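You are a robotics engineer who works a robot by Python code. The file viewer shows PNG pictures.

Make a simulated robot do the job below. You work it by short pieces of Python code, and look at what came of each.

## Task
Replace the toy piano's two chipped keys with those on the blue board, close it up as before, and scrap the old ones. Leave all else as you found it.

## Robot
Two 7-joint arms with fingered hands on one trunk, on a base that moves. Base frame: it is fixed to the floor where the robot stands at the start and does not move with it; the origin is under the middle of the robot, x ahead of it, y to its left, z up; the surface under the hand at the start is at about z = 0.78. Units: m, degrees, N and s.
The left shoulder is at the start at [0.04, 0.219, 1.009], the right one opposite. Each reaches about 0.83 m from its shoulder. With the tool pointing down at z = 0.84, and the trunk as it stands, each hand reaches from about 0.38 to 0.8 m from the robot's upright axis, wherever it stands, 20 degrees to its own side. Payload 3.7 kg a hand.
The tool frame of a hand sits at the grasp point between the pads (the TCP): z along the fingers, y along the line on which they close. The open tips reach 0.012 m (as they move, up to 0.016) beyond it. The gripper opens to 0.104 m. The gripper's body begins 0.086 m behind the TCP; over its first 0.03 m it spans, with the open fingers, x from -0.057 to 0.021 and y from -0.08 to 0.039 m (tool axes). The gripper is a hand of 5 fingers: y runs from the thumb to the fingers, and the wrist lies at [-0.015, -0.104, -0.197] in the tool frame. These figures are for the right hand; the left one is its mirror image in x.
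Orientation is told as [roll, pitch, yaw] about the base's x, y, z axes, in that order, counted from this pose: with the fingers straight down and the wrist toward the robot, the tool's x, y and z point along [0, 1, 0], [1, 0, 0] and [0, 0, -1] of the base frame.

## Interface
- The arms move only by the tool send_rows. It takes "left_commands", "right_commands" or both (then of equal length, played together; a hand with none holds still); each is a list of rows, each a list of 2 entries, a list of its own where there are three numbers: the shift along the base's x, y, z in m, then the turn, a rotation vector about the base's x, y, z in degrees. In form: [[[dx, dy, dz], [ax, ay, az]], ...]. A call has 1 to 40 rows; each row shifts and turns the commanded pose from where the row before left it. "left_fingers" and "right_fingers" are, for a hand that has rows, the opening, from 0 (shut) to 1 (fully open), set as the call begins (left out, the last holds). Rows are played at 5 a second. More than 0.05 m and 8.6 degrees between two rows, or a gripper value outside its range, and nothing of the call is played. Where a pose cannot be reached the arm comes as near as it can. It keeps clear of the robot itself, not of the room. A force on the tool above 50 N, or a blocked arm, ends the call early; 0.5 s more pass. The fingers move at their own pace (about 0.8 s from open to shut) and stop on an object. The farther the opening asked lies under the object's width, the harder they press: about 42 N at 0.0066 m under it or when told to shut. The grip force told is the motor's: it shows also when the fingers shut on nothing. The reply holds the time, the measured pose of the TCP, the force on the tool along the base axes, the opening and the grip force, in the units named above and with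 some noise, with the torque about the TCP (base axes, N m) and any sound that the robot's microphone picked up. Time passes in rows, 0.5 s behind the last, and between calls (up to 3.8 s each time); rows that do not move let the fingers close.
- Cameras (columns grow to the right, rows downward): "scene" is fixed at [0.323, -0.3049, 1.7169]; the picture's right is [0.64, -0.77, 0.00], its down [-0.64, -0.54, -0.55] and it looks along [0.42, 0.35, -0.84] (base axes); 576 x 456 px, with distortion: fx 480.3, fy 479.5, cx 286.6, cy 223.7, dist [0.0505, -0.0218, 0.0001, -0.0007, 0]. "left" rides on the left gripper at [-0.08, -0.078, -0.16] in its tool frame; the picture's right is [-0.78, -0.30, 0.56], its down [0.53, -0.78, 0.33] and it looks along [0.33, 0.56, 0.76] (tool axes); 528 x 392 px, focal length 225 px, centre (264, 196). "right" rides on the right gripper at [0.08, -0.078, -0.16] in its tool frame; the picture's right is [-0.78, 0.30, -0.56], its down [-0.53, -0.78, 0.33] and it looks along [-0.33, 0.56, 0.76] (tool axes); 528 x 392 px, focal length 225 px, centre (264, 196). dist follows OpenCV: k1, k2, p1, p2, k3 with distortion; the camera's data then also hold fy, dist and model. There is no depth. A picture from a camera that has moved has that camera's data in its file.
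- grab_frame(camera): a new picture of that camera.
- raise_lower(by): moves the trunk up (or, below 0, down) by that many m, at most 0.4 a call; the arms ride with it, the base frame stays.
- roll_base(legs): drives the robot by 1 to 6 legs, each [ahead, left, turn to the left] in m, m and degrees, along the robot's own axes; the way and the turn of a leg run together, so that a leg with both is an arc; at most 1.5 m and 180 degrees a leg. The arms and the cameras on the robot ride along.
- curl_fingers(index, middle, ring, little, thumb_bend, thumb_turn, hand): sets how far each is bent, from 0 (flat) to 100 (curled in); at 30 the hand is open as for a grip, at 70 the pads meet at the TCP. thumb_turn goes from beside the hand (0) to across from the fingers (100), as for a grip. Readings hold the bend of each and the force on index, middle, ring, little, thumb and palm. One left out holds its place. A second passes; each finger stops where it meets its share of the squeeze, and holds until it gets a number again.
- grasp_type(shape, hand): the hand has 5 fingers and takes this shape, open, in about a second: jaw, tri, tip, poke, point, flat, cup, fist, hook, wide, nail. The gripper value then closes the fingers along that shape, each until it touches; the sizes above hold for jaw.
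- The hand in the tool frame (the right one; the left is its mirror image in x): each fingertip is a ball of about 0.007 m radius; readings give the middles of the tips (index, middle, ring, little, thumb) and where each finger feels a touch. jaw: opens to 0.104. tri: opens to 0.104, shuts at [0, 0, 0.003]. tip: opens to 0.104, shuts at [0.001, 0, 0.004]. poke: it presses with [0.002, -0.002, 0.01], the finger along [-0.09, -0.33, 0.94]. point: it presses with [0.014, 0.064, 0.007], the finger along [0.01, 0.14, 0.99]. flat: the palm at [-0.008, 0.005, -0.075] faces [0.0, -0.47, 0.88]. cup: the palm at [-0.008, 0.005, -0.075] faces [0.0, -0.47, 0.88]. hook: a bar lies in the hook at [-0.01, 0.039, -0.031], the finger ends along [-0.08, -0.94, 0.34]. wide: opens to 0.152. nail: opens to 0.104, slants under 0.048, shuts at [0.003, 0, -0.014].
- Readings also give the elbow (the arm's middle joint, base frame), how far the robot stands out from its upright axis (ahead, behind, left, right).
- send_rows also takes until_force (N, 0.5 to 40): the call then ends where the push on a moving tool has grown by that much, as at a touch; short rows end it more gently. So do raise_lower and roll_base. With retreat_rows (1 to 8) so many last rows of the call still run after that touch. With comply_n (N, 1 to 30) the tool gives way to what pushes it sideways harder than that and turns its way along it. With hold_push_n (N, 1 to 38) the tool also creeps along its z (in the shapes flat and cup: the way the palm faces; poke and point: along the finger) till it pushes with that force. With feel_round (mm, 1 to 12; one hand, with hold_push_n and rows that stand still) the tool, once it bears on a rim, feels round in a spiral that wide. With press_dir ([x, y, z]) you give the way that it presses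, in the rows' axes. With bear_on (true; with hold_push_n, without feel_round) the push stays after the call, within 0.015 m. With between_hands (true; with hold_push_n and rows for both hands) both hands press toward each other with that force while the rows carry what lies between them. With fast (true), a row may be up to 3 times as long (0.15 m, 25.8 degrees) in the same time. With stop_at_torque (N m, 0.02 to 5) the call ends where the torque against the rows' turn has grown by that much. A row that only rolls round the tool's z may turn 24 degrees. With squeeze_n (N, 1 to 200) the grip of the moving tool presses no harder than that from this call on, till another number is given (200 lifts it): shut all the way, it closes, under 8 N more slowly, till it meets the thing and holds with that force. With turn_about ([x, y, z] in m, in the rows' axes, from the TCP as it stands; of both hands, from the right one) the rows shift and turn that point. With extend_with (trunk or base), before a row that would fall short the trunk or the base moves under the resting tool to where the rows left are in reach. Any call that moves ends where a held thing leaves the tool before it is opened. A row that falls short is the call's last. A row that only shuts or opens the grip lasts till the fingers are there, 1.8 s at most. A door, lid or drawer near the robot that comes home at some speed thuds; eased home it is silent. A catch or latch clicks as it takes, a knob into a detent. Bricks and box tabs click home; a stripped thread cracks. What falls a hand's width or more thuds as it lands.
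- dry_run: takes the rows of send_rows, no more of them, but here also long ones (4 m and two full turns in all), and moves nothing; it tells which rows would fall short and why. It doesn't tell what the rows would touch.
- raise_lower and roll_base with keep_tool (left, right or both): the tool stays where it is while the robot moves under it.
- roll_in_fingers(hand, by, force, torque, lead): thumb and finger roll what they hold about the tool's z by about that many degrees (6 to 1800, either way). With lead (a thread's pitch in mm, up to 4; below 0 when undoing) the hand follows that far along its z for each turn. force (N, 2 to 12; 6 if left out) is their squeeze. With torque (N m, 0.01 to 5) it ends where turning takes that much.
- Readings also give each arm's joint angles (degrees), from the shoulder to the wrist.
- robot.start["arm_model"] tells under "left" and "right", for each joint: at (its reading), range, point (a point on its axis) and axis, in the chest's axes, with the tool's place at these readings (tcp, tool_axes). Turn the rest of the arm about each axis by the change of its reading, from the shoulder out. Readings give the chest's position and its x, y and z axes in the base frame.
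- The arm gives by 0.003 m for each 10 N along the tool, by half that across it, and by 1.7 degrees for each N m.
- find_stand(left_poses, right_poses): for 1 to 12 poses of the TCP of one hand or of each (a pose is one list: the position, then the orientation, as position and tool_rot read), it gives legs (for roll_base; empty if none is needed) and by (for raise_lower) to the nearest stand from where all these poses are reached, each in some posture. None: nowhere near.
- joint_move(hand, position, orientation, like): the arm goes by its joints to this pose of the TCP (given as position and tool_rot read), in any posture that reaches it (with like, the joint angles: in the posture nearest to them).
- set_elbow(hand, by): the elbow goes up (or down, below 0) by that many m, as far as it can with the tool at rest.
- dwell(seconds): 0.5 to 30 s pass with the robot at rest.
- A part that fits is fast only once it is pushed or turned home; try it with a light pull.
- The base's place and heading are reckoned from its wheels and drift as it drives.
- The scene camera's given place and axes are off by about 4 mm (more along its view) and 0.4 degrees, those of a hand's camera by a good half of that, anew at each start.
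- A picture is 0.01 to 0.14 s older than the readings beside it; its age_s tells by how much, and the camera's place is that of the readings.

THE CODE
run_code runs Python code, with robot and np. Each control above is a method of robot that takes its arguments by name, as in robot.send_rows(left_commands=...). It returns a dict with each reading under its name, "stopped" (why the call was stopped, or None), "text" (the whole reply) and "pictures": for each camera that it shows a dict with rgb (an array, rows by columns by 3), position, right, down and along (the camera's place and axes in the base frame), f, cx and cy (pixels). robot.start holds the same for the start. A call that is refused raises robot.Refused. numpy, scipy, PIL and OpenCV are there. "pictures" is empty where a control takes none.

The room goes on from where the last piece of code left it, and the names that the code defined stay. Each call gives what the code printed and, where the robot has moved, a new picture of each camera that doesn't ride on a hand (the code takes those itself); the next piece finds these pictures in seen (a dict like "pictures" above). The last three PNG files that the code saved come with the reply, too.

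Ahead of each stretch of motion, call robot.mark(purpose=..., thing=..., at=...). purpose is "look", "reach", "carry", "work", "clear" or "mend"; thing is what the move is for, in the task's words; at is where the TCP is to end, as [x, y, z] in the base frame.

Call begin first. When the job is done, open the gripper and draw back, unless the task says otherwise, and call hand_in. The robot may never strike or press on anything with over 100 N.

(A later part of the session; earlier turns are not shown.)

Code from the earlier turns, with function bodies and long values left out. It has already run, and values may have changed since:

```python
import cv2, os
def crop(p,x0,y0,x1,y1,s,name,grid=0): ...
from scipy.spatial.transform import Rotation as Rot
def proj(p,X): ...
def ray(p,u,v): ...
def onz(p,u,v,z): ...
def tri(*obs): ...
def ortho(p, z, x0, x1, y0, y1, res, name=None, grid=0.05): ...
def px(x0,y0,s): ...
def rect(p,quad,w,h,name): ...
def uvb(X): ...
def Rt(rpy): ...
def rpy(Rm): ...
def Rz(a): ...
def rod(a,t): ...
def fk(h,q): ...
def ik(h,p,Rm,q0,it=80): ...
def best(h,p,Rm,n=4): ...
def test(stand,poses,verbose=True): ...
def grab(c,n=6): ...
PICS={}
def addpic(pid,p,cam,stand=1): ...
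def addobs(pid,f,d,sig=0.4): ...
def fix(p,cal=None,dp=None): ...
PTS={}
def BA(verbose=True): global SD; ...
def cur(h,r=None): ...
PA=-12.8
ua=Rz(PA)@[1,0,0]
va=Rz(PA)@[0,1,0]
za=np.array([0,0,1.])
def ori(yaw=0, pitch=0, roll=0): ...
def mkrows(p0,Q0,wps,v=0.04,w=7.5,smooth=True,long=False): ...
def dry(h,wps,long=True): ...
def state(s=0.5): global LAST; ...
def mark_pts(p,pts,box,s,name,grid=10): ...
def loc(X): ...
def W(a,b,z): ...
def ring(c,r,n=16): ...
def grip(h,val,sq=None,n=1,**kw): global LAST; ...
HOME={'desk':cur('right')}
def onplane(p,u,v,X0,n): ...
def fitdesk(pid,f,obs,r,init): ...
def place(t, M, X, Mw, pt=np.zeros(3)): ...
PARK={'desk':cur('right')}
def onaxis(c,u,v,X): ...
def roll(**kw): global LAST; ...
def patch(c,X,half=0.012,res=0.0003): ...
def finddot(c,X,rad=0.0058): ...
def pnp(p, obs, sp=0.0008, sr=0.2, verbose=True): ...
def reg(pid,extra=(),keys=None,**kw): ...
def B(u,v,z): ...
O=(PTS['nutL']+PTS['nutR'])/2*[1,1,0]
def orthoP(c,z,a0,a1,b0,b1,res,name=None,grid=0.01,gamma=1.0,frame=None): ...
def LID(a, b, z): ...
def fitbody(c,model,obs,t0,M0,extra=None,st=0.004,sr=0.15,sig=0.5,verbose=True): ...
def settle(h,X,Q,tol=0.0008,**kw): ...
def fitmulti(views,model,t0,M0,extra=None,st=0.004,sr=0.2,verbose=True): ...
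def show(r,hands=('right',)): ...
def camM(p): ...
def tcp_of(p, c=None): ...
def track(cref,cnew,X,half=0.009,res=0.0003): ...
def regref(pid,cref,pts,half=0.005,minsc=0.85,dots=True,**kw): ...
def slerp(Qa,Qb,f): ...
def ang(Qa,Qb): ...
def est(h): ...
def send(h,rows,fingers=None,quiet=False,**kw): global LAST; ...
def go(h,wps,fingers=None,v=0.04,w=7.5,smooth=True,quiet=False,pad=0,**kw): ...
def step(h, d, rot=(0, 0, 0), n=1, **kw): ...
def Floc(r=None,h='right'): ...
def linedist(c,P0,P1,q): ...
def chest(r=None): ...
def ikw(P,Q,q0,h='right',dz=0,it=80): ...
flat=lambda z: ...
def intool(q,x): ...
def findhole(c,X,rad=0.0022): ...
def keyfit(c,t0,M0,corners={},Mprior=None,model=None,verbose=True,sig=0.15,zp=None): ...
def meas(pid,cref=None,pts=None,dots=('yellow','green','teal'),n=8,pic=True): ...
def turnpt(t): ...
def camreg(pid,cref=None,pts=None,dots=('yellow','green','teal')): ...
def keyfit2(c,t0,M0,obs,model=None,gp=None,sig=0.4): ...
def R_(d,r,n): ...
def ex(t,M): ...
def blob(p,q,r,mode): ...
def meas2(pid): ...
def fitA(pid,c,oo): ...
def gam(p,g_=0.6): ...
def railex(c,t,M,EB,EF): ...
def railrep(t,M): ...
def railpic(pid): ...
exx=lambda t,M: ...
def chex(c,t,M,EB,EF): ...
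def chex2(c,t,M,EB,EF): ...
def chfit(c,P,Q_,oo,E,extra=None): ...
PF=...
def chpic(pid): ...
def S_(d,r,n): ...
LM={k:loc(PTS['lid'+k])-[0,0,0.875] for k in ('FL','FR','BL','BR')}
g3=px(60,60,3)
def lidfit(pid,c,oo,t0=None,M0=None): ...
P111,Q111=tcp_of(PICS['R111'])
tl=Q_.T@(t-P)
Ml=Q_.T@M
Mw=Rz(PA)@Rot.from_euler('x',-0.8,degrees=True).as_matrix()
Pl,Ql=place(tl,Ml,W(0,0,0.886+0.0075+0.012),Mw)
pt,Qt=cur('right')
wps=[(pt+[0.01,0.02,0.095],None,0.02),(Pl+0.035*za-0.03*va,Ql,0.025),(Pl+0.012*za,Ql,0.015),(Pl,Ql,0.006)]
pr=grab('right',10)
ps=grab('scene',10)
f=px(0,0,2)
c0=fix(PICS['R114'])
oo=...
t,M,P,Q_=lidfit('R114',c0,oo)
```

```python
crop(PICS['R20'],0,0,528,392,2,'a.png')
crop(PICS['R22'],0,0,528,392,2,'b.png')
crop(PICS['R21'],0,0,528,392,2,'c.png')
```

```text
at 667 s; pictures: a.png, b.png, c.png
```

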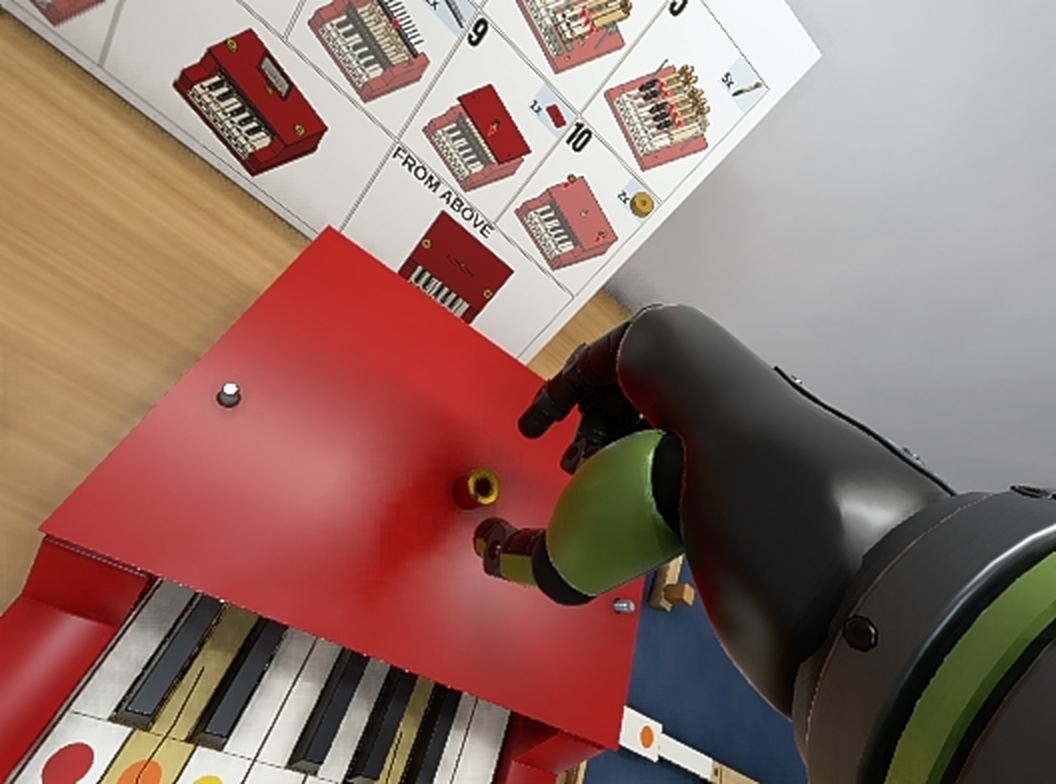

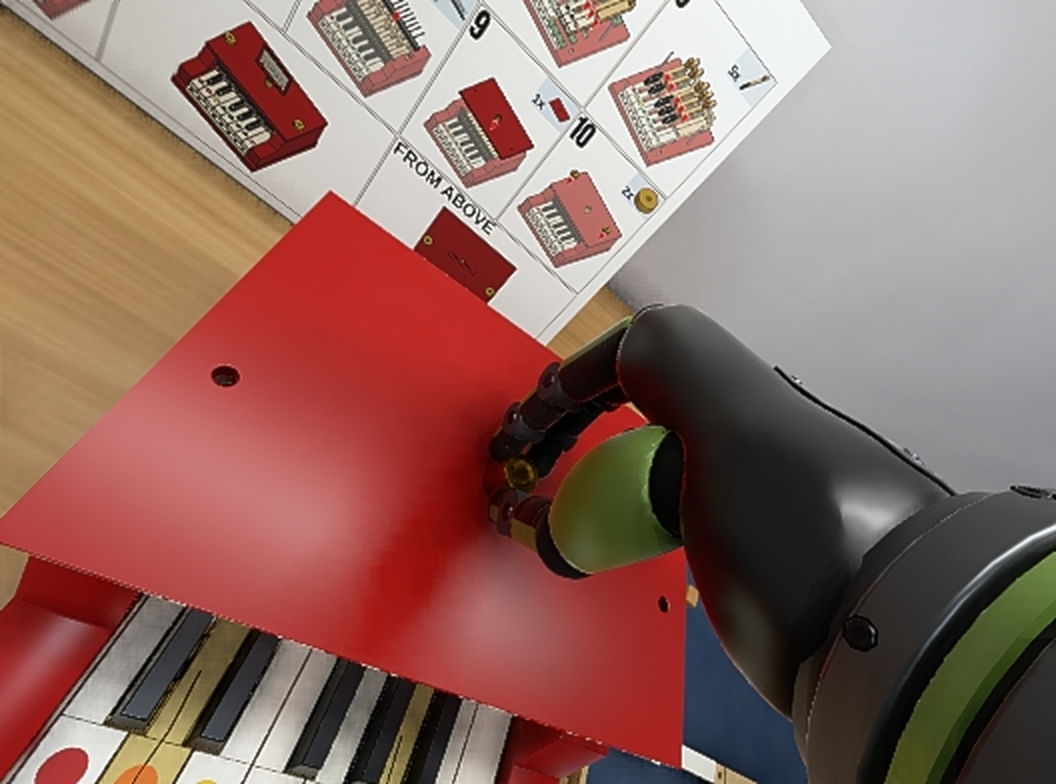

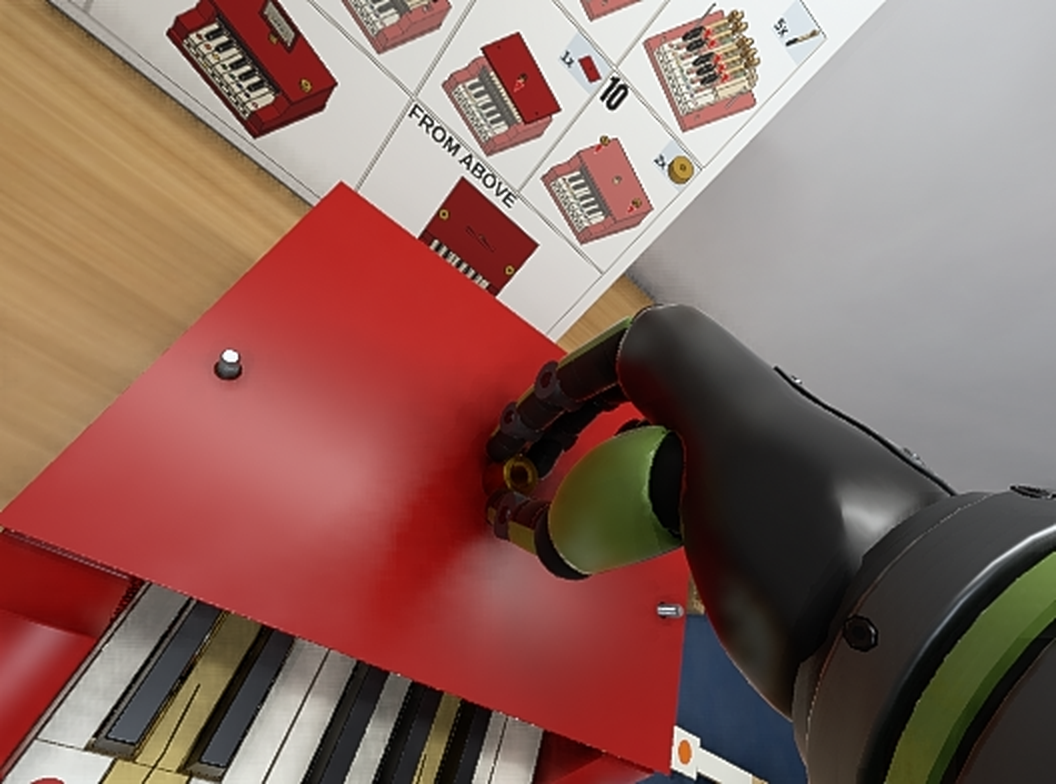

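```python
f=px(0,0,2)
ex=[(PTS['lidFL'],f(39,528),0.5),(PTS['lidBL'],f(328,225),0.5),(PTS['lidFR'],f(615,751),0.5),(PF['stLt'],f(230,388),0.5),(PF['stRt'],f(630,606),0.7)]
c20=reg('R20',ex,keys=['red'])
nC=np.cross(PTS['cardTL']-PTS['cardBL'],PTS['cardTR']-PTS['cardTL']); nC/=np.linalg.norm(nC)
def planeflow(cref,cnew,X0,n,mask,maxn=40):
    H,Wd=cnew['rgb'].shape[:2]; vv,uu=np.mgrid[0:H,0:Wd].astype(float)
    d=cnew['along']+((uu-cnew['cx'])/cnew['f'])[...,None]*cnew['right']+((vv-cnew['cy'])/cnew['f'])[...,None]*cnew['down']
    X=cnew['position']+d*(((X0-cnew['position'])@n)/(d@n))[...,None]
    uv=proj(cref,X).astype(np.float32)
    g=lambda im:cv2.cvtColor(im,cv2.COLOR_RGB2GRAY)
    wa=cv2.remap(g(cref['rgb']),uv[...,0],uv[...,1],cv2.INTER_CUBIC); nb=g(cnew['rgb'])
    ok=cv2.erode((mask(X)&(uv[...,0]>2)&(uv[...,0]<Wd-3)&(uv[...,1]>2)&(uv[...,1]<H-3)).astype(np.uint8),np.ones((11,11),np.uint8))
    ok[:8]=0; ok[-8:]=0; ok[:,:8]=0; ok[:,-8:]=0
    p0=cv2.goodFeaturesToTrack(wa,maxn,0.05,8,mask=ok)
    out=[]
    if p0 is None: return out
    for (u,v) in p0[:,0].astype(int):
        if not(10<u<Wd-11 and 10<v<H-11): continue
        a=wa[v-5:v+6,u-5:u+6].astype(np.float32); b=nb[v-9:v+10,u-9:u+10].astype(np.float32)
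        m=cv2.matchTemplate(b,a,cv2.TM_CCOEFF_NORMED); _,sc,_,(j,i)=cv2.minMaxLoc(m)
        if sc<0.85 or not(0<i<8 and 0<j<8): continue
        di=0.5*(m[i-1,j]-m[i+1,j])/(m[i-1,j]-2*m[i,j]+m[i+1,j]); dj=0.5*(m[i,j-1]-m[i,j+1])/(m[i,j-1]-2*m[i,j]+m[i,j+1])
        out.append((X[v,u],np.array([u+j+dj-4,v+i+di-4]),0.4))
    return out
def locs(X): return np.stack([(X-O)@ua,(X-O)@va,X[...,2]],-1)
def cardmask(X):
    L=locs(X); return (L[...,2]>0.85)&(L[...,2]<1.03)&(L[...,1]>-0.03)&(L[...,1]<0.37)
def keymask(X):
    L=locs(X); return (L[...,0]>-0.135)&(L[...,0]<-0.085)&(np.abs(L[...,1])<0.095)
def regp(pid,cref=None):
    cref=cref or c20; c=fix(PICS[pid])
    e1=planeflow(cref,c,PTS['cardBL'],nC,cardmask,30); e2=planeflow(cref,c,W(0,0,0.830),za,keymask,20)
    print(len(e1),len(e2)); return pnp(PICS[pid],e1+e2)
c114=regp('R114')
print(loc(tcp_of(PICS['R114'],c114)[0]))
t,M,P,Q_=lidfit('R114',c114,oo)
```

```text
pnp n=5 dpos [-0.   0.3  0.4] drot [ 0.04 -0.02 -0.17] err [0.5 0.6 1.1 0.7 0.7]
21 2
pnp n=23 dpos [-0.8 -1.1 -1.1] drot [ 0.03  0.07 -0.17] err [0.2 0.2 0.1 0.2 0.2 0.  0.1 0.2 0.  0.4 0.2 0.2 0.1 0.1 0.2 0.  0.1 0.3 5.4 0.2 0.3 0.1 0.2]
[0.0125 0.0011 0.9244]
res/sig [ 0.3 -0.4  0.8  1.4 -0.8  0.2 -0.4 -0.6 -0.   0.   0.1 -0.2  0.5 -0.5  0.4 -0.4  0.2] 
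 origin [-0.0013 -0.0001  0.9075] rot [-2.63  2.08 -2.57] sd [0.3 0.3 0.4] [0.6 0.4 0.1]
  hL underside [0.0033 0.1118 0.8949]
  hR underside [-0.0064 -0.1126  0.9052]
at 667 s; pictures: none, as the robot has not moved
```

```python
cs=fix(PICS['S114']); g=px(190,120,5)
os_={'FL':np.array(g(188,233)),'BL':np.array(g(501,82)),'BR':np.array(g(864,456))}
t2,M2=fitmulti([(c114,oo,0.35),(cs,os_,0.5)],LM,t,M,st=0.006,sr=0.1)
def lid_to(t,M,X,eul,pt,n,**kw):
    Mw=Rz(PA)@Rot.from_euler('xyz',eul,degrees=True).as_matrix()
    Xc=t+M@pt; rv=Rot.from_matrix(Mw@M.T).as_rotvec(degrees=True); d=X-Xc
    dl=[d@ua,d@va,d[2]]; rl=[rv@ua,rv@va,rv[2]]; print('move',np.round(dl,4),np.round(rl,2))
    Pc=tcp_of(PICS[lastpid],lastc)[0]
    return send('right',S_(dl,rl,n)+[[[0,0,0],[0,0,0]]]*2,turn_about=[float(x) for x in Xc-Pc],**kw)
lastpid,lastc='R114',c114
hLu=LM['hL']-[0,0,0.0075]; hRu=LM['hR']-[0,0,0.0075]
robot.mark(purpose='carry',thing='lid',at=[float(x) for x in W(0.0145,0,0.892)])
lid_to(t2,M2,W(0,0.1124,0.8875),[-1.6,0.3,0],hLu,8)
addpic('R115',grab('right'),'right'); addpic('S115',grab('scene'),'scene')
crop(PICS['R115'],0,0,528,392,2,'a.png')
```

```text
res/sig [ 0.5 -0.1  0.3  1.7 -0.9  0.2 -0.3 -0.6 -1.  -1.1  1.3 -0.   0.4 -1.4 -0.  -0.   0.   0.1  0.   0. ] 
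 origin [-0.0015 -0.0003  0.9077] rot [-2.36  2.34 -2.51] sd [0.3 0.2 0.4] [0.4 0.3 0.1]
move [-0.003   0.0008 -0.008 ] [ 0.71 -2.06  2.49]
stopped: None t 669.6
  right pos [0.8024, 0.0903, 0.9138] loc [0.0146 0.0024 0.9138] rot [-0.6, -3.7, -14.8] F [0.29, 0.0, -2.14] gap 0.0115 grip 15.0 ff [6.2, 7.6, 0.1, 0.1, 10.8, 0.1]
   q [117.9, 49.9, -107.7, 107.6, 67.2, -90.8, 92.0] elbow(bench) [ 0.625 -0.014  1.107] chest z 1.0092
   touch [[0.0063, 0.0047, 0.0037], [-0.0056, 0.0073, 0.0029], None, None, [-0.0001, -0.0081, 0.0022]]
at 670 s; pictures: scene, a.png
```

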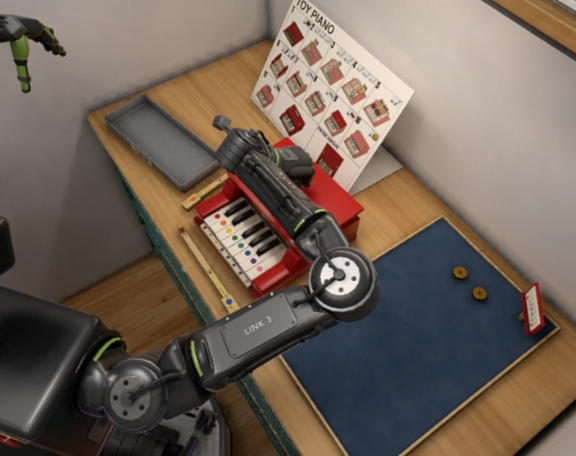

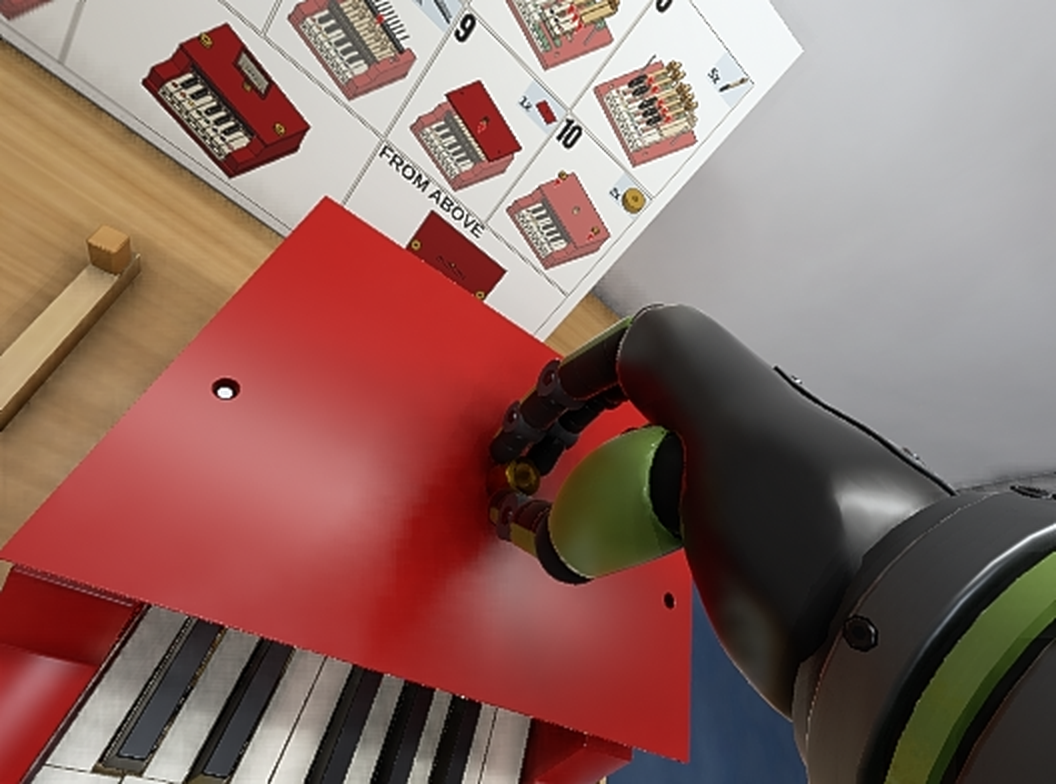

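```python
f=px(0,0,2)
def corner(p,q,w=3):
    g_=cv2.cvtColor(p['rgb'],cv2.COLOR_RGB2GRAY).astype(np.float32); return np.array(q)
c115=regp('R115'); print(loc(tcp_of(PICS['R115'],c115)[0]))
oo={'hL':np.array(f(225.5,389)),'hR':blob(PICS['R115'],f(670,601),6,'dark'),'BL':np.array(f(326,196)),'FR':np.array(f(689,762))}
t,M,P,Q_=lidfit('R115',c115,oo)
mark_pts(c115,[PF['stLt'],t+M@LM['hL'],t+M@hLu],(95,178,131,214),24,'a.png')
mark_pts(c115,[PF['stRt'],t+M@LM['hR'],t+M@hRu],(315,283,351,319),24,'b.png')
crop(PICS['S115'],190,120,390,310,5,'c.png')
```

```text
24 4
pnp n=28 dpos [ 0.3 -1.3 -0.5] drot [ 0.18 -0.07 -0.12] err [0.  0.  0.  0.1 0.1 0.1 0.  0.1 0.1 0.1 0.1 0.1 0.  0.2 0.1 0.2 0.1 0.1 0.2 0.  0.1 0.1 0.2 0.1 0.2 3.5 1.8 1.3]
[0.0144 0.0009 0.9143]
res/sig [-0.3 -0.2  0.3  1.2  0.   0.1  0.  -0.8 -0.  -0.   0.  -0.1  0.3 -0.3  0.1 -0.3 -0.2] 
 origin [ 0.0012 -0.001   0.8963] rot [-1.41 -0.56  1.12] sd [0.3 0.3 0.4] [0.5 0.4 0.1]
  hL underside [-0.0009  0.1112  0.886 ]
  hR underside [ 0.0035 -0.1135  0.8916]
at 670 s; pictures: a.png, b.png, c.png
```

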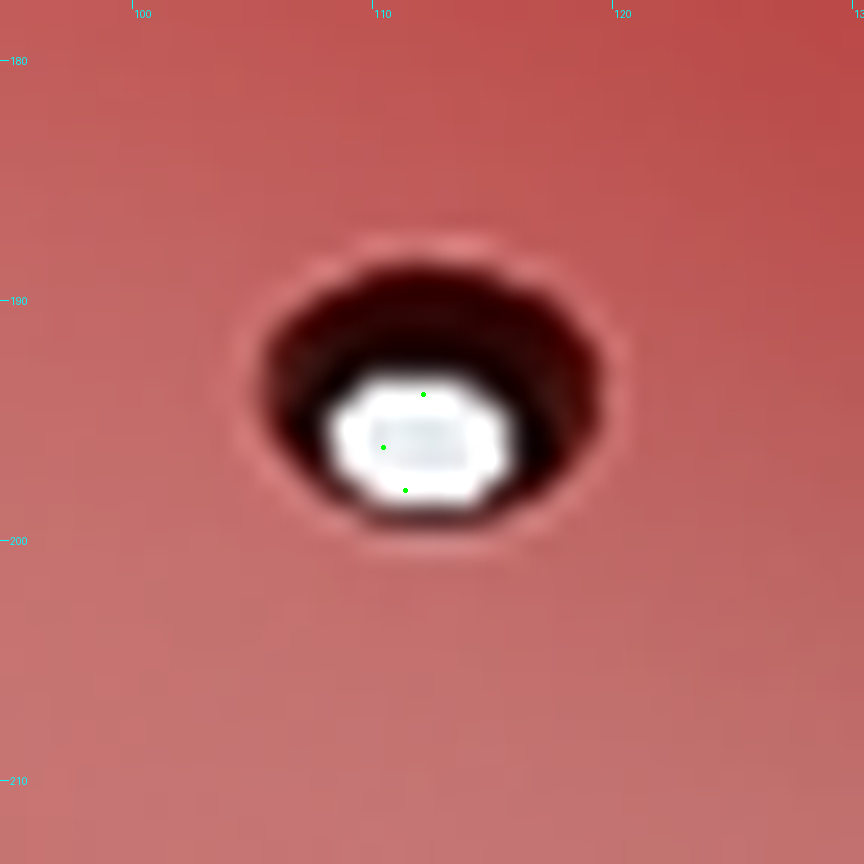

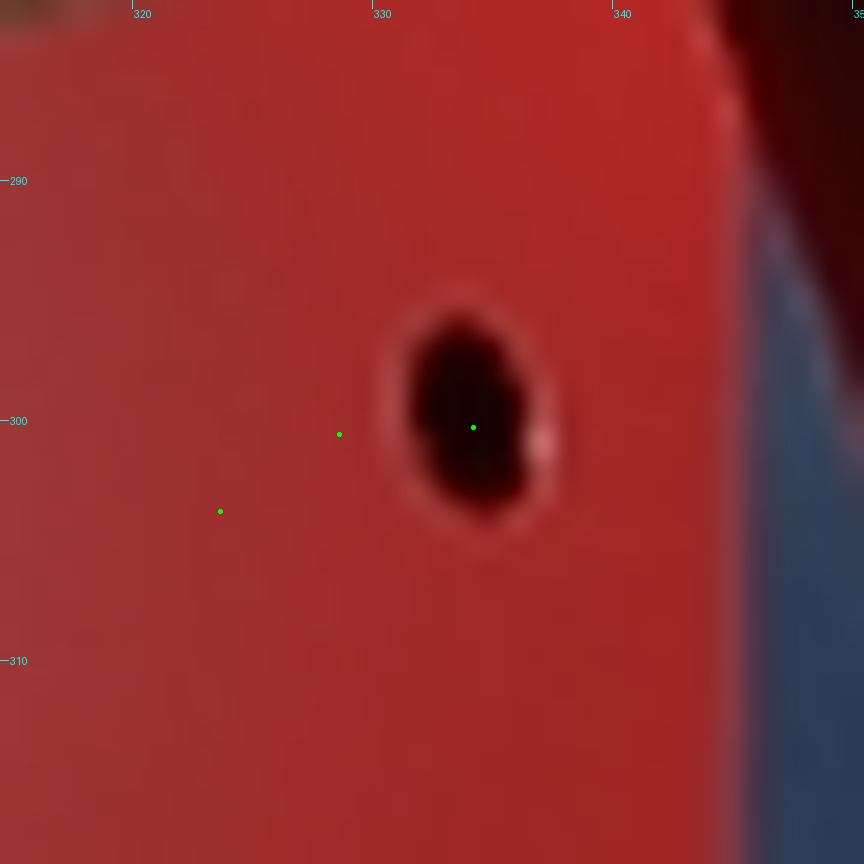

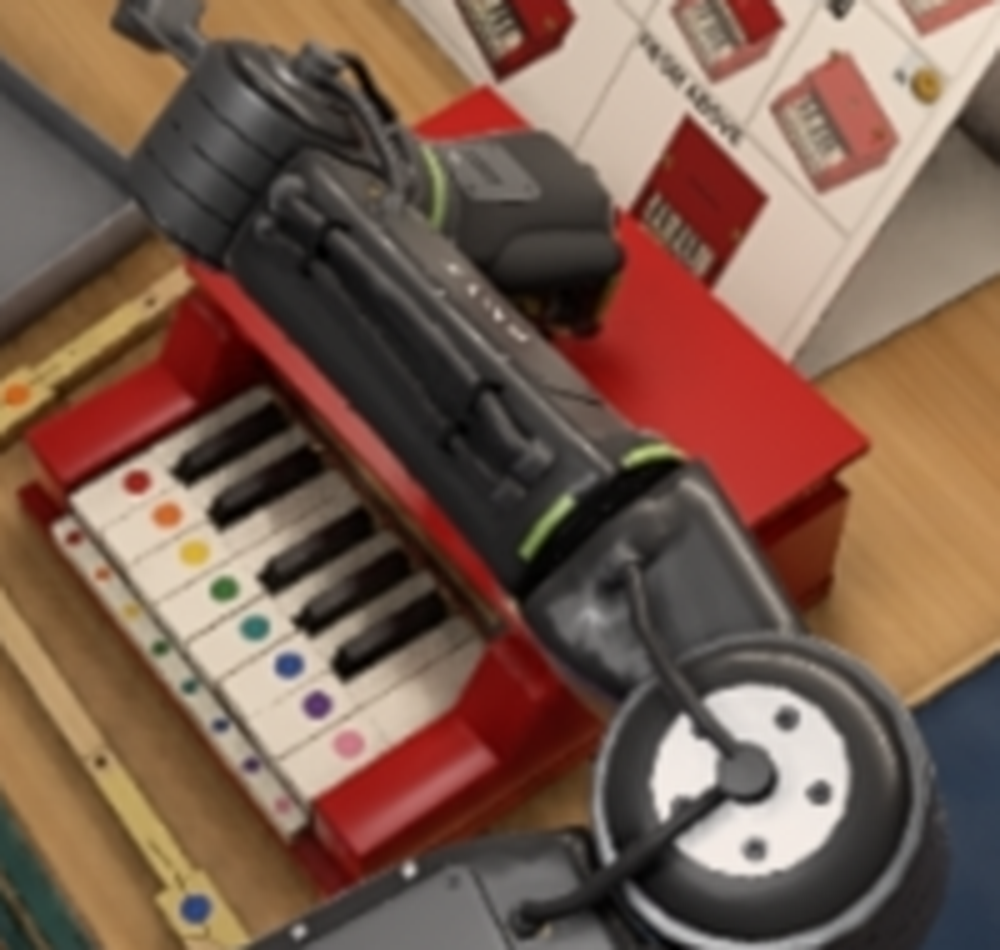

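```python
lastpid,lastc='R115',c115
lid_to(t,M,W(0,0.1118,0.8825),[-1.3,-0.3,0.2],hLu,7)
addpic('R116',grab('right'),'right')
crop(PICS['R116'],0,0,528,392,2,'a.png')
c116=regp('R116'); print(loc(tcp_of(PICS['R116'],c116)[0]))
crop(PICS['R116'],95,178,131,214,24,'b.png',10)
```

```text
move [ 0.0009  0.0006 -0.0035] [ 0.1   0.26 -0.92]
stopped: None t 671.5
  right pos [0.8004, 0.0915, 0.9108] loc [0.0124 0.0032 0.9108] rot [-0.7, -3.6, -15.7] F [-0.3, -0.23, -2.18] gap 0.0106 grip 15.3 ff [5.9, 6.4, 0.0, 0.1, 11.2, 0.0]
   q [117.5, 49.5, -107.7, 107.9, 67.1, -91.4, 93.5] elbow(bench) [ 0.629 -0.011  1.105] chest z 1.0092
   touch [[0.0059, 0.0047, 0.0044], [-0.0063, 0.0078, 0.0039], None, None, [0.0004, -0.009, 0.0028]]
23 3
pnp n=26 dpos [-0.5 -1.6 -0.8] drot [ 0.11 -0.08 -0.1 ] err [0.2 0.2 0.1 0.1 0.3 0.  0.1 0.1 0.3 0.1 0.  0.1 0.1 0.2 0.  0.1 0.1 0.1 5.2 0.1 0.1 0.2 0.2 2.6 0.5 1.7]
[0.0115 0.0015 0.9114]
at 672 s; pictures: scene, a.png, b.png
```

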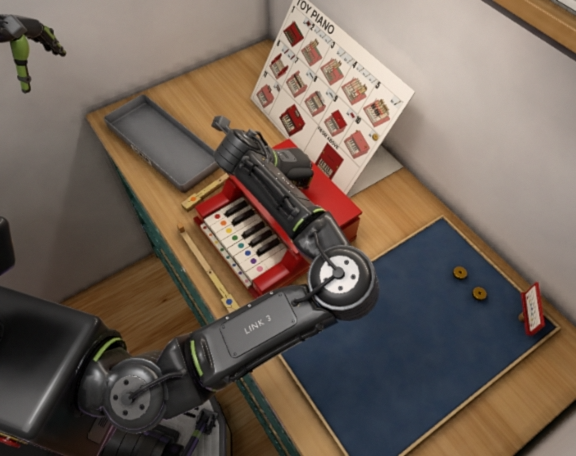

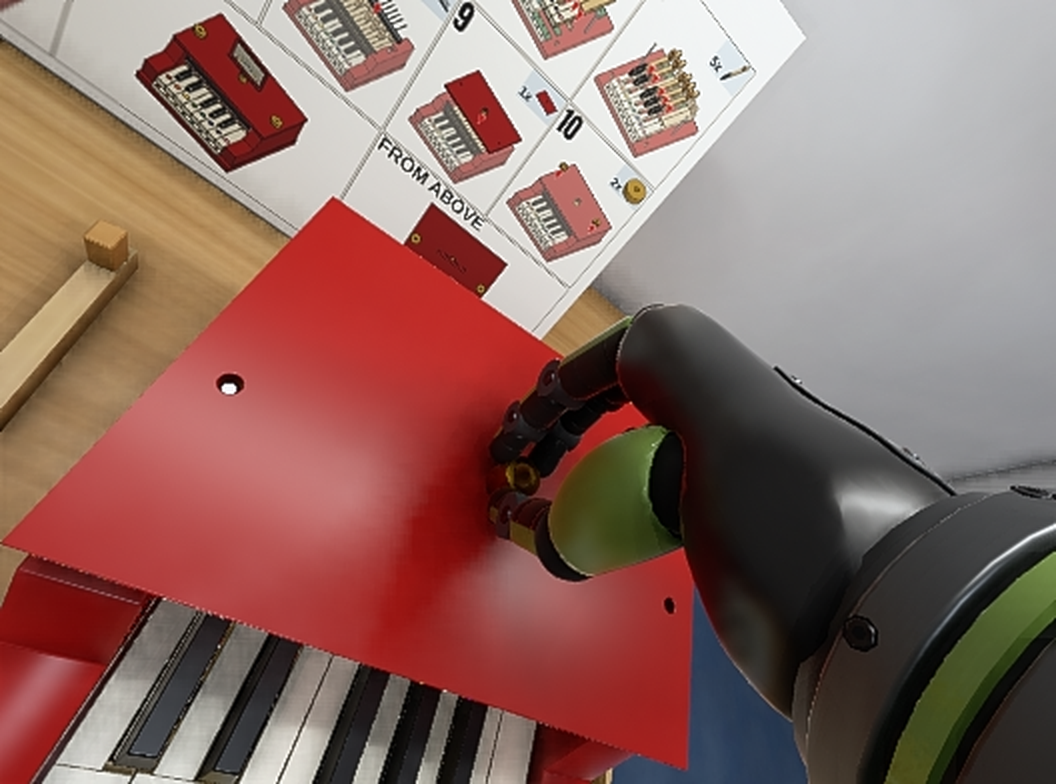

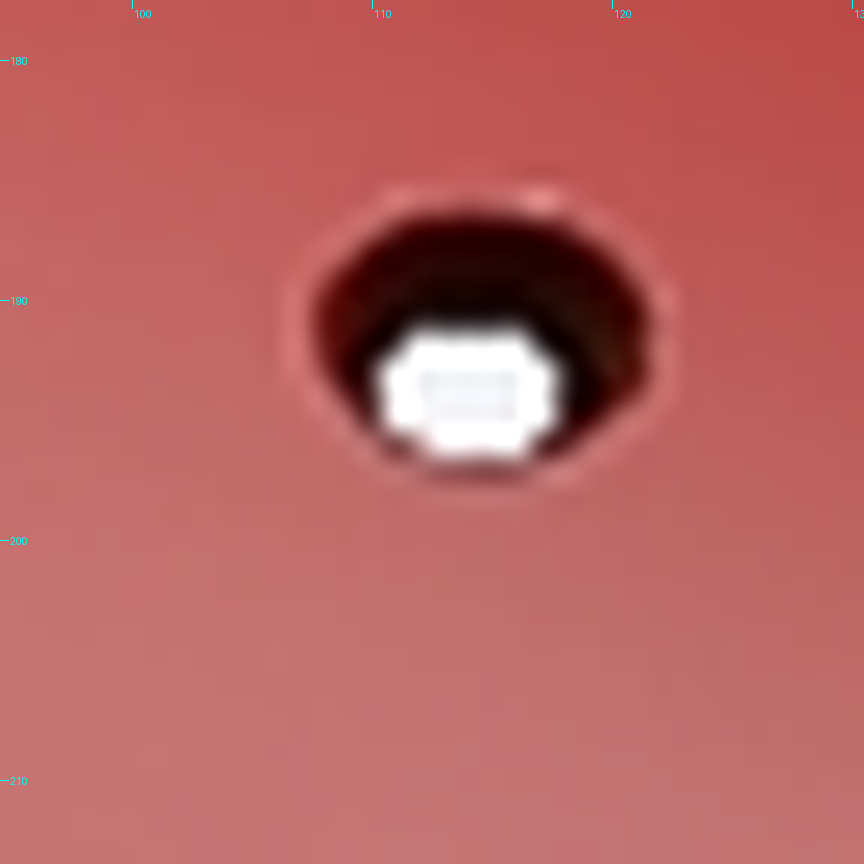

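```python
oo={'hL':np.array([114.5,191.7]),'hR':blob(PICS['R116'],f(670,605),6,'dark'),'BL':np.array(f(333,197)),'FR':np.array(f(687,769)),'FL':np.array(f(1,541))}
t,M,P,Q_=lidfit('R116',c116,oo)
print(proj(c116,PF['stLt']))
```

```text
res/sig [-0.7 -0.7  0.2  1.   0.3  0.2  0.1 -0.6  0.1  0.2 -0.  -0.  -0.  -0.2  0.3 -0.5  0.2 -0.5 -0.5] 
 origin [-0.0016 -0.      0.8931] rot [-1.72 -0.54 -1.12] sd [0.1 0.2 0.2] [0.3 0.3 0.1]
  hL underside [0.0007 0.1121 0.8822]
  hR underside [-0.0037 -0.1126  0.8889]
[112.9953 194.1082]
at 672 s; pictures: none, as the robot has not moved
```

```python
send('right',S_([0.0015,0,-0.0015],[0,0,0.5],5)+[[[0,0,0],[0,0,0]]]*2)
addpic('R117',grab('right'),'right')
crop(PICS['R117'],0,0,528,392,2,'a.png')
c117=regp('R117'); print(loc(tcp_of(PICS['R117'],c117)[0]))
crop(PICS['R117'],95,178,131,214,24,'b.png',10)
```

```text
stopped: None t 673.0
  right pos [0.8023, 0.0894, 0.9107] loc [0.0147 0.0015 0.9107] rot [-0.7, -3.5, -15.2] F [-0.37, -0.16, -1.97] gap 0.011 grip 15.1 ff [7.7, 7.2, 0.0, 0.0, 11.9, 0.0]
   q [117.3, 49.8, -107.7, 107.7, 67.0, -90.9, 92.6] elbow(bench) [ 0.627 -0.013  1.107] chest z 1.0092
   touch [[0.0047, 0.0051, 0.0033], [-0.007, 0.008, 0.0039], None, None, [-0.0002, -0.0084, 0.0036]]
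27 3
pnp n=30 dpos [-0.2 -0.9 -0.3] drot [ 0.13  0.   -0.16] err [0.1 0.1 0.1 0.1 0.1 0.  0.1 0.1 0.1 0.1 0.1 0.2 0.1 0.1 0.1 0.1 0.1 0.1 0.1 0.1 0.1 0.1 0.1 0.1 0.1 0.1 0.2 1.  1.2 0.2]
[0.0141 0.0012 0.9103]
at 673 s; pictures: scene, a.png, b.png
```

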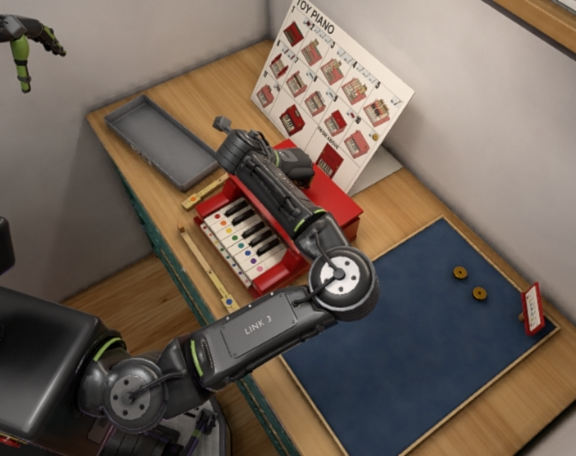

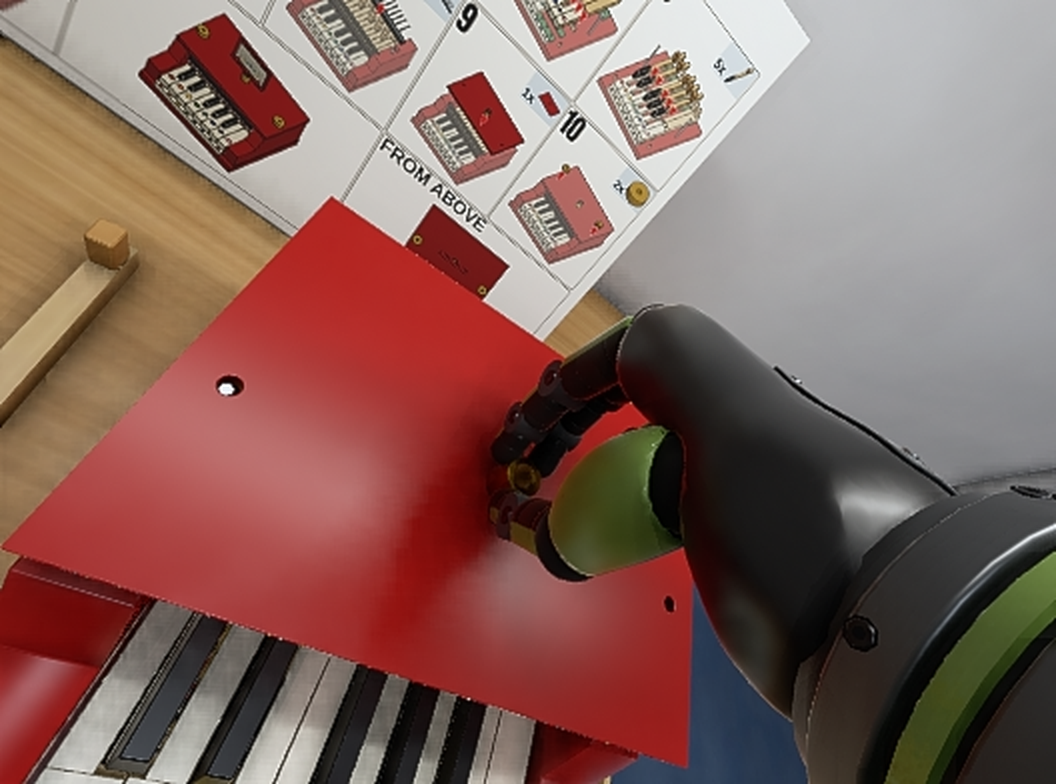

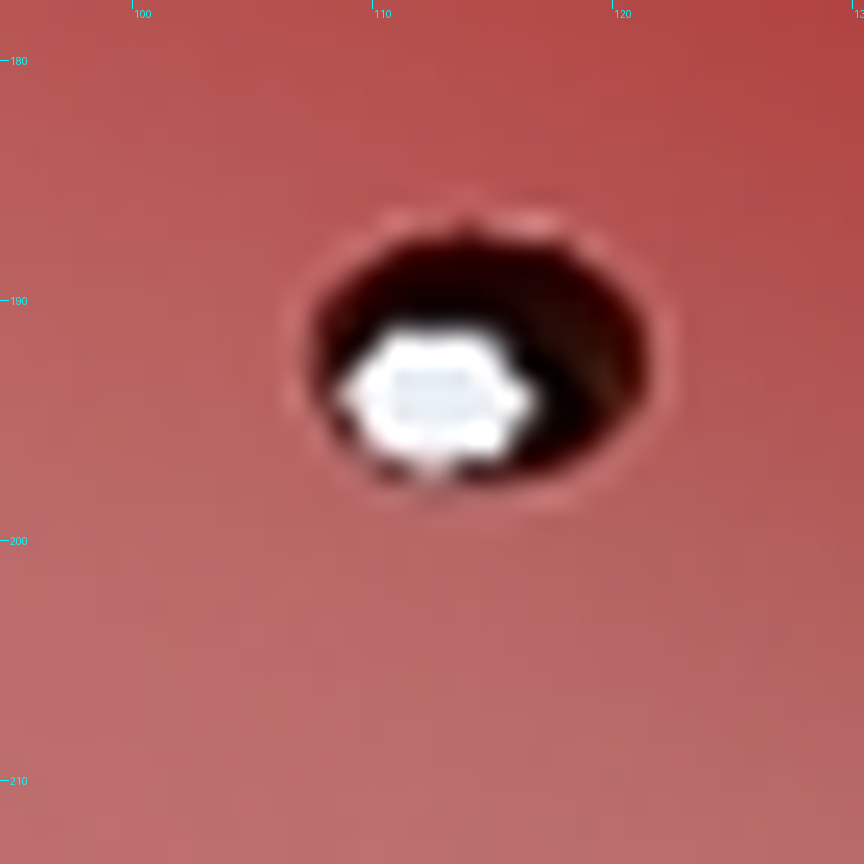

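```python
oo={'hL':np.array([114.4,192.4]),'hR':blob(PICS['R117'],f(670,604),6,'dark'),'BL':np.array(f(332,196)),'FR':np.array(f(687,767)),'FL':np.array(f(1,547))}
t,M,P,Q_=lidfit('R117',c117,oo)
print(proj(c117,PF['stLt']))
```

```text
res/sig [-0.5  0.3  0.2  1.4  0.3 -0.   0.2 -1.1 -0.1 -0.3 -0.1 -0.1  0.  -0.2  0.2 -0.4 -0.1 -0.9 -0.3] 
 origin [ 0.0008 -0.001   0.8922] rot [-1.48 -0.69 -0.17] sd [0.1 0.2 0.2] [0.2 0.3 0.1]
  hL underside [0.0013 0.1112 0.8818]
  hR underside [ 0.0005 -0.1135  0.8876]
[111.1826 194.8386]
at 673 s; pictures: none, as the robot has not moved
```

```python
rows=R_([-0.0002,0.0005,-0.006],[0.3,0,0],4)+R_([0,0,-0.009],[0.9,0.5,0],5)+R_([0,0,-0.004],[0,0,0],4)+[[[0,0,0],[0,0,0]]]*2
send('right',rows,until_force=5)
addpic('R118',grab('right'),'right')
crop(PICS['R118'],0,0,528,392,2,'a.png')
c118=regp('R118'); print(loc(tcp_of(PICS['R118'],c118)[0]))
```

```text
stopped: stopped in row 14 (right hand): the force on the tool changed by as much as was asked; the commanded pose now lies on the row's line, as far along as the tool got t 676.4
  right pos [0.8034, 0.0896, 0.8937] loc [0.0157 0.002  0.8937] rot [0.7, -3.0, -15.3] F [0.2, -0.1, -1.4] gap 0.0115 grip 15.2 ff [7.8, 8.2, 0.0, 0.1, 12.2, 0.0]
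   q [115.1, 51.0, -107.8, 108.6, 65.3, -88.8, 94.3] elbow(bench) [ 0.63  -0.016  1.098] chest z 1.0092
   touch [[0.0046, 0.0054, 0.0026], [-0.0071, 0.0082, 0.0034], None, None, [-0.0011, -0.0107, 0.003]]
25 9
pnp n=34 dpos [ 0.1 -1.7  1.5] drot [-0.09 -0.15 -0.2 ] err [0.2 0.2 0.1 0.1 0.1 0.2 0.1 0.3 0.2 0.1 0.2 0.  0.1 0.1 0.3 0.  0.3 0.  0.2 0.1 0.4 0.1 0.1 0.2 0.2 1.2 0.6 1.3 1.7 0.7 2.1 1.5 1.4 1.9]
[0.014  0.0014 0.8946]
at 676 s; pictures: scene, a.png
```

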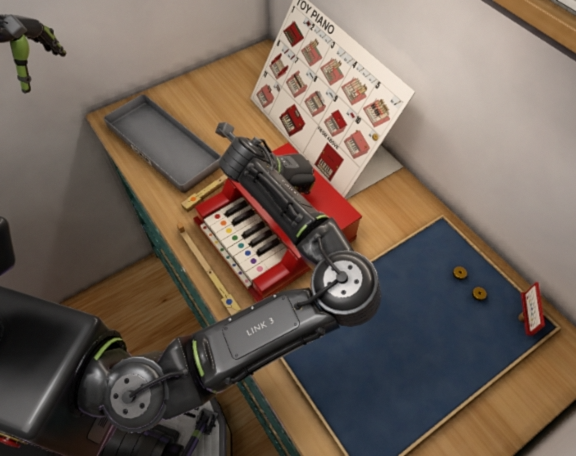

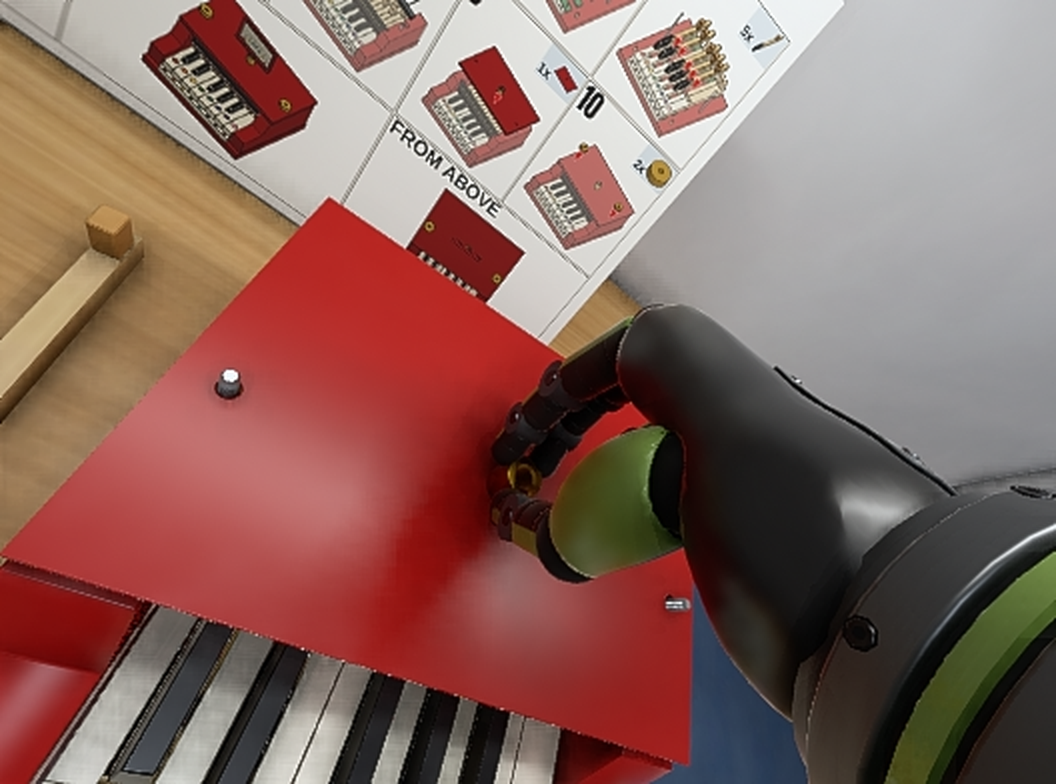

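```python
c118b=reg('R118',planeflow(c20,fix(PICS['R118']),PTS['cardBL'],nC,cardmask,30)+[(PF['stLt'],f(230,376),0.3),(PF['stRt'],f(686,604),0.5)],keys=['Odot'])
oo={'hL':np.array(f(229.5,389)),'BL':np.array(f(329,197)),'FR':np.array(f(688,765)),'FL':np.array(f(1,554))}
t,M,P,Q_=lidfit('R118',c118b,oo)
addpic('S118',grab('scene'),'scene'); cs=fix(PICS['S118'])
mark_pts(cs,[PTS[k] for k in ('lidFL','lidFR','lidBL','lidBR')],(190,120,390,310),5,'a.png')
mark_pts(c118b,[PTS[k] for k in ('lidFL','lidFR','lidBL','lidBR')]+[PF['stLt'],PF['stRt']],(0,80,360,392),3,'b.png')
mark_pts(cs,[PARK['nutR'][0],PARK['nutL'][0]],(430,240,570,350),8,'c.png')
print(PARK,HOME)
```

```text
pnp n=27 dpos [-0.3 -0.8  0. ] drot [ 0.05  0.1  -0.07] err [0.2 0.2 0.2 0.1 0.1 0.2 0.  0.3 0.3 0.1 0.4 0.1 0.1 0.2 0.2 0.1 0.2 0.  0.4 0.2 0.4 0.2 0.1 0.2 0.2 0.3 0.3]
res/sig [-1.   0.7  1.5  0.1  0.3 -0.7 -0.3 -0.3 -0.1 -0.2 -0.  -0.1  0.2 -0.3 -0.5 -1.3 -0.4] 
 origin [ 0.0003 -0.0004  0.8755] rot [-0.01 -0.21  0.15] sd [0.2 0.2 0.3] [0.3 0.3 0.1]
  hL underside [0.     0.112  0.8679]
  hR underside [ 0.0006 -0.1128  0.868 ]
{'desk': (array([ 0.9214, -0.4263,  0.8514]), array([[ 0.8521,  0.4737,  0.2226],
       [ 0.4694, -0.8798,  0.0755],
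       [ 0.2316,  0.0401, -0.972 ]])), 'nutR': (array([ 0.9247, -0.2785,  0.8025]), array([[ 0.4179,  0.9085,  0.0024],
       [ 0.9085, -0.4179, -0.003 ],
       [-0.0017,  0.0035, -1.    ]])), 'nutL': (array([ 0.9095, -0.3326,  0.8013]), array([[ 0.5   ,  0.866 ,  0.0009],
       [ 0.866 , -0.5   ,  0.0015],
       [ 0.0017,  0.    , -1.    ]])), 'lid': (array([ 0.7574, -0.3224,  0.8143]), array([[ 0.3584,  0.9336,  0.0016],
       [ 0.9336, -0.3584, -0.0006],
       [ 0.    ,  0.0017, -1.    ]])), 'chime': (array([ 0.797 , -0.3415,  0.8107]), array([[ 0.3702,  0.9285,  0.0298],
       [ 0.9247, -0.3714,  0.0838],
       [ 0.0889, -0.0035, -0.996 ]])), 'rail': (array([ 0.7224, -0.2963,  0.8285]), array([[ 0.4337,  0.9011,  0.0008],
       [ 0.9011, -0.4337,  0.0016],
       [ 0.0017,  0.    , -1.    ]]))} {'desk': (array([0.802 , 0.0863, 0.9403]), array([[ 0.2156,  0.9748,  0.0578],
       [ 0.9415, -0.2233,  0.2523],
       [ 0.2588,  0.    , -0.9659]])), 'nutR': (array([ 0.7614, -0.0176,  0.8901]), array([[ 0.2198,  0.9755,  0.    ],
       [ 0.9755, -0.2198,  0.    ],
       [ 0.    ,  0.    , -1.    ]])), 'nutL': (array([0.8113, 0.2007, 0.889 ]), array([[ 0.2233,  0.9748, -0.0009],
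       [ 0.9748, -0.2232,  0.0038],
       [ 0.0035, -0.0017, -1.    ]])), 'lid': (array([0.8026, 0.0874, 0.8926]), array([[ 0.2215,  0.9751,  0.0034],
       [ 0.9751, -0.2215, -0.0008],
       [-0.    ,  0.0035, -1.    ]])), 'chime': (array([0.8111, 0.081 , 0.8665]), array([[ 0.2181,  0.9759, -0.003 ],
       [ 0.9759, -0.2181,  0.0025],
       [ 0.0017, -0.0035, -1.    ]])), 'rail': (array([0.7407, 0.0993, 0.8638]), array([[ 0.2198,  0.9755,  0.0068],
       [ 0.9755, -0.2198, -0.0015],
       [ 0.    ,  0.007 , -1.    ]])), 'oldD': (array([0.881 , 0.1286, 0.8447]), array([[ 0.218 ,  0.9714, -0.0936],
       [ 0.9759, -0.2177,  0.0138],
       [-0.007 , -0.0944, -0.9955]]))}
at 676 s; pictures: a.png, b.png, c.png
```

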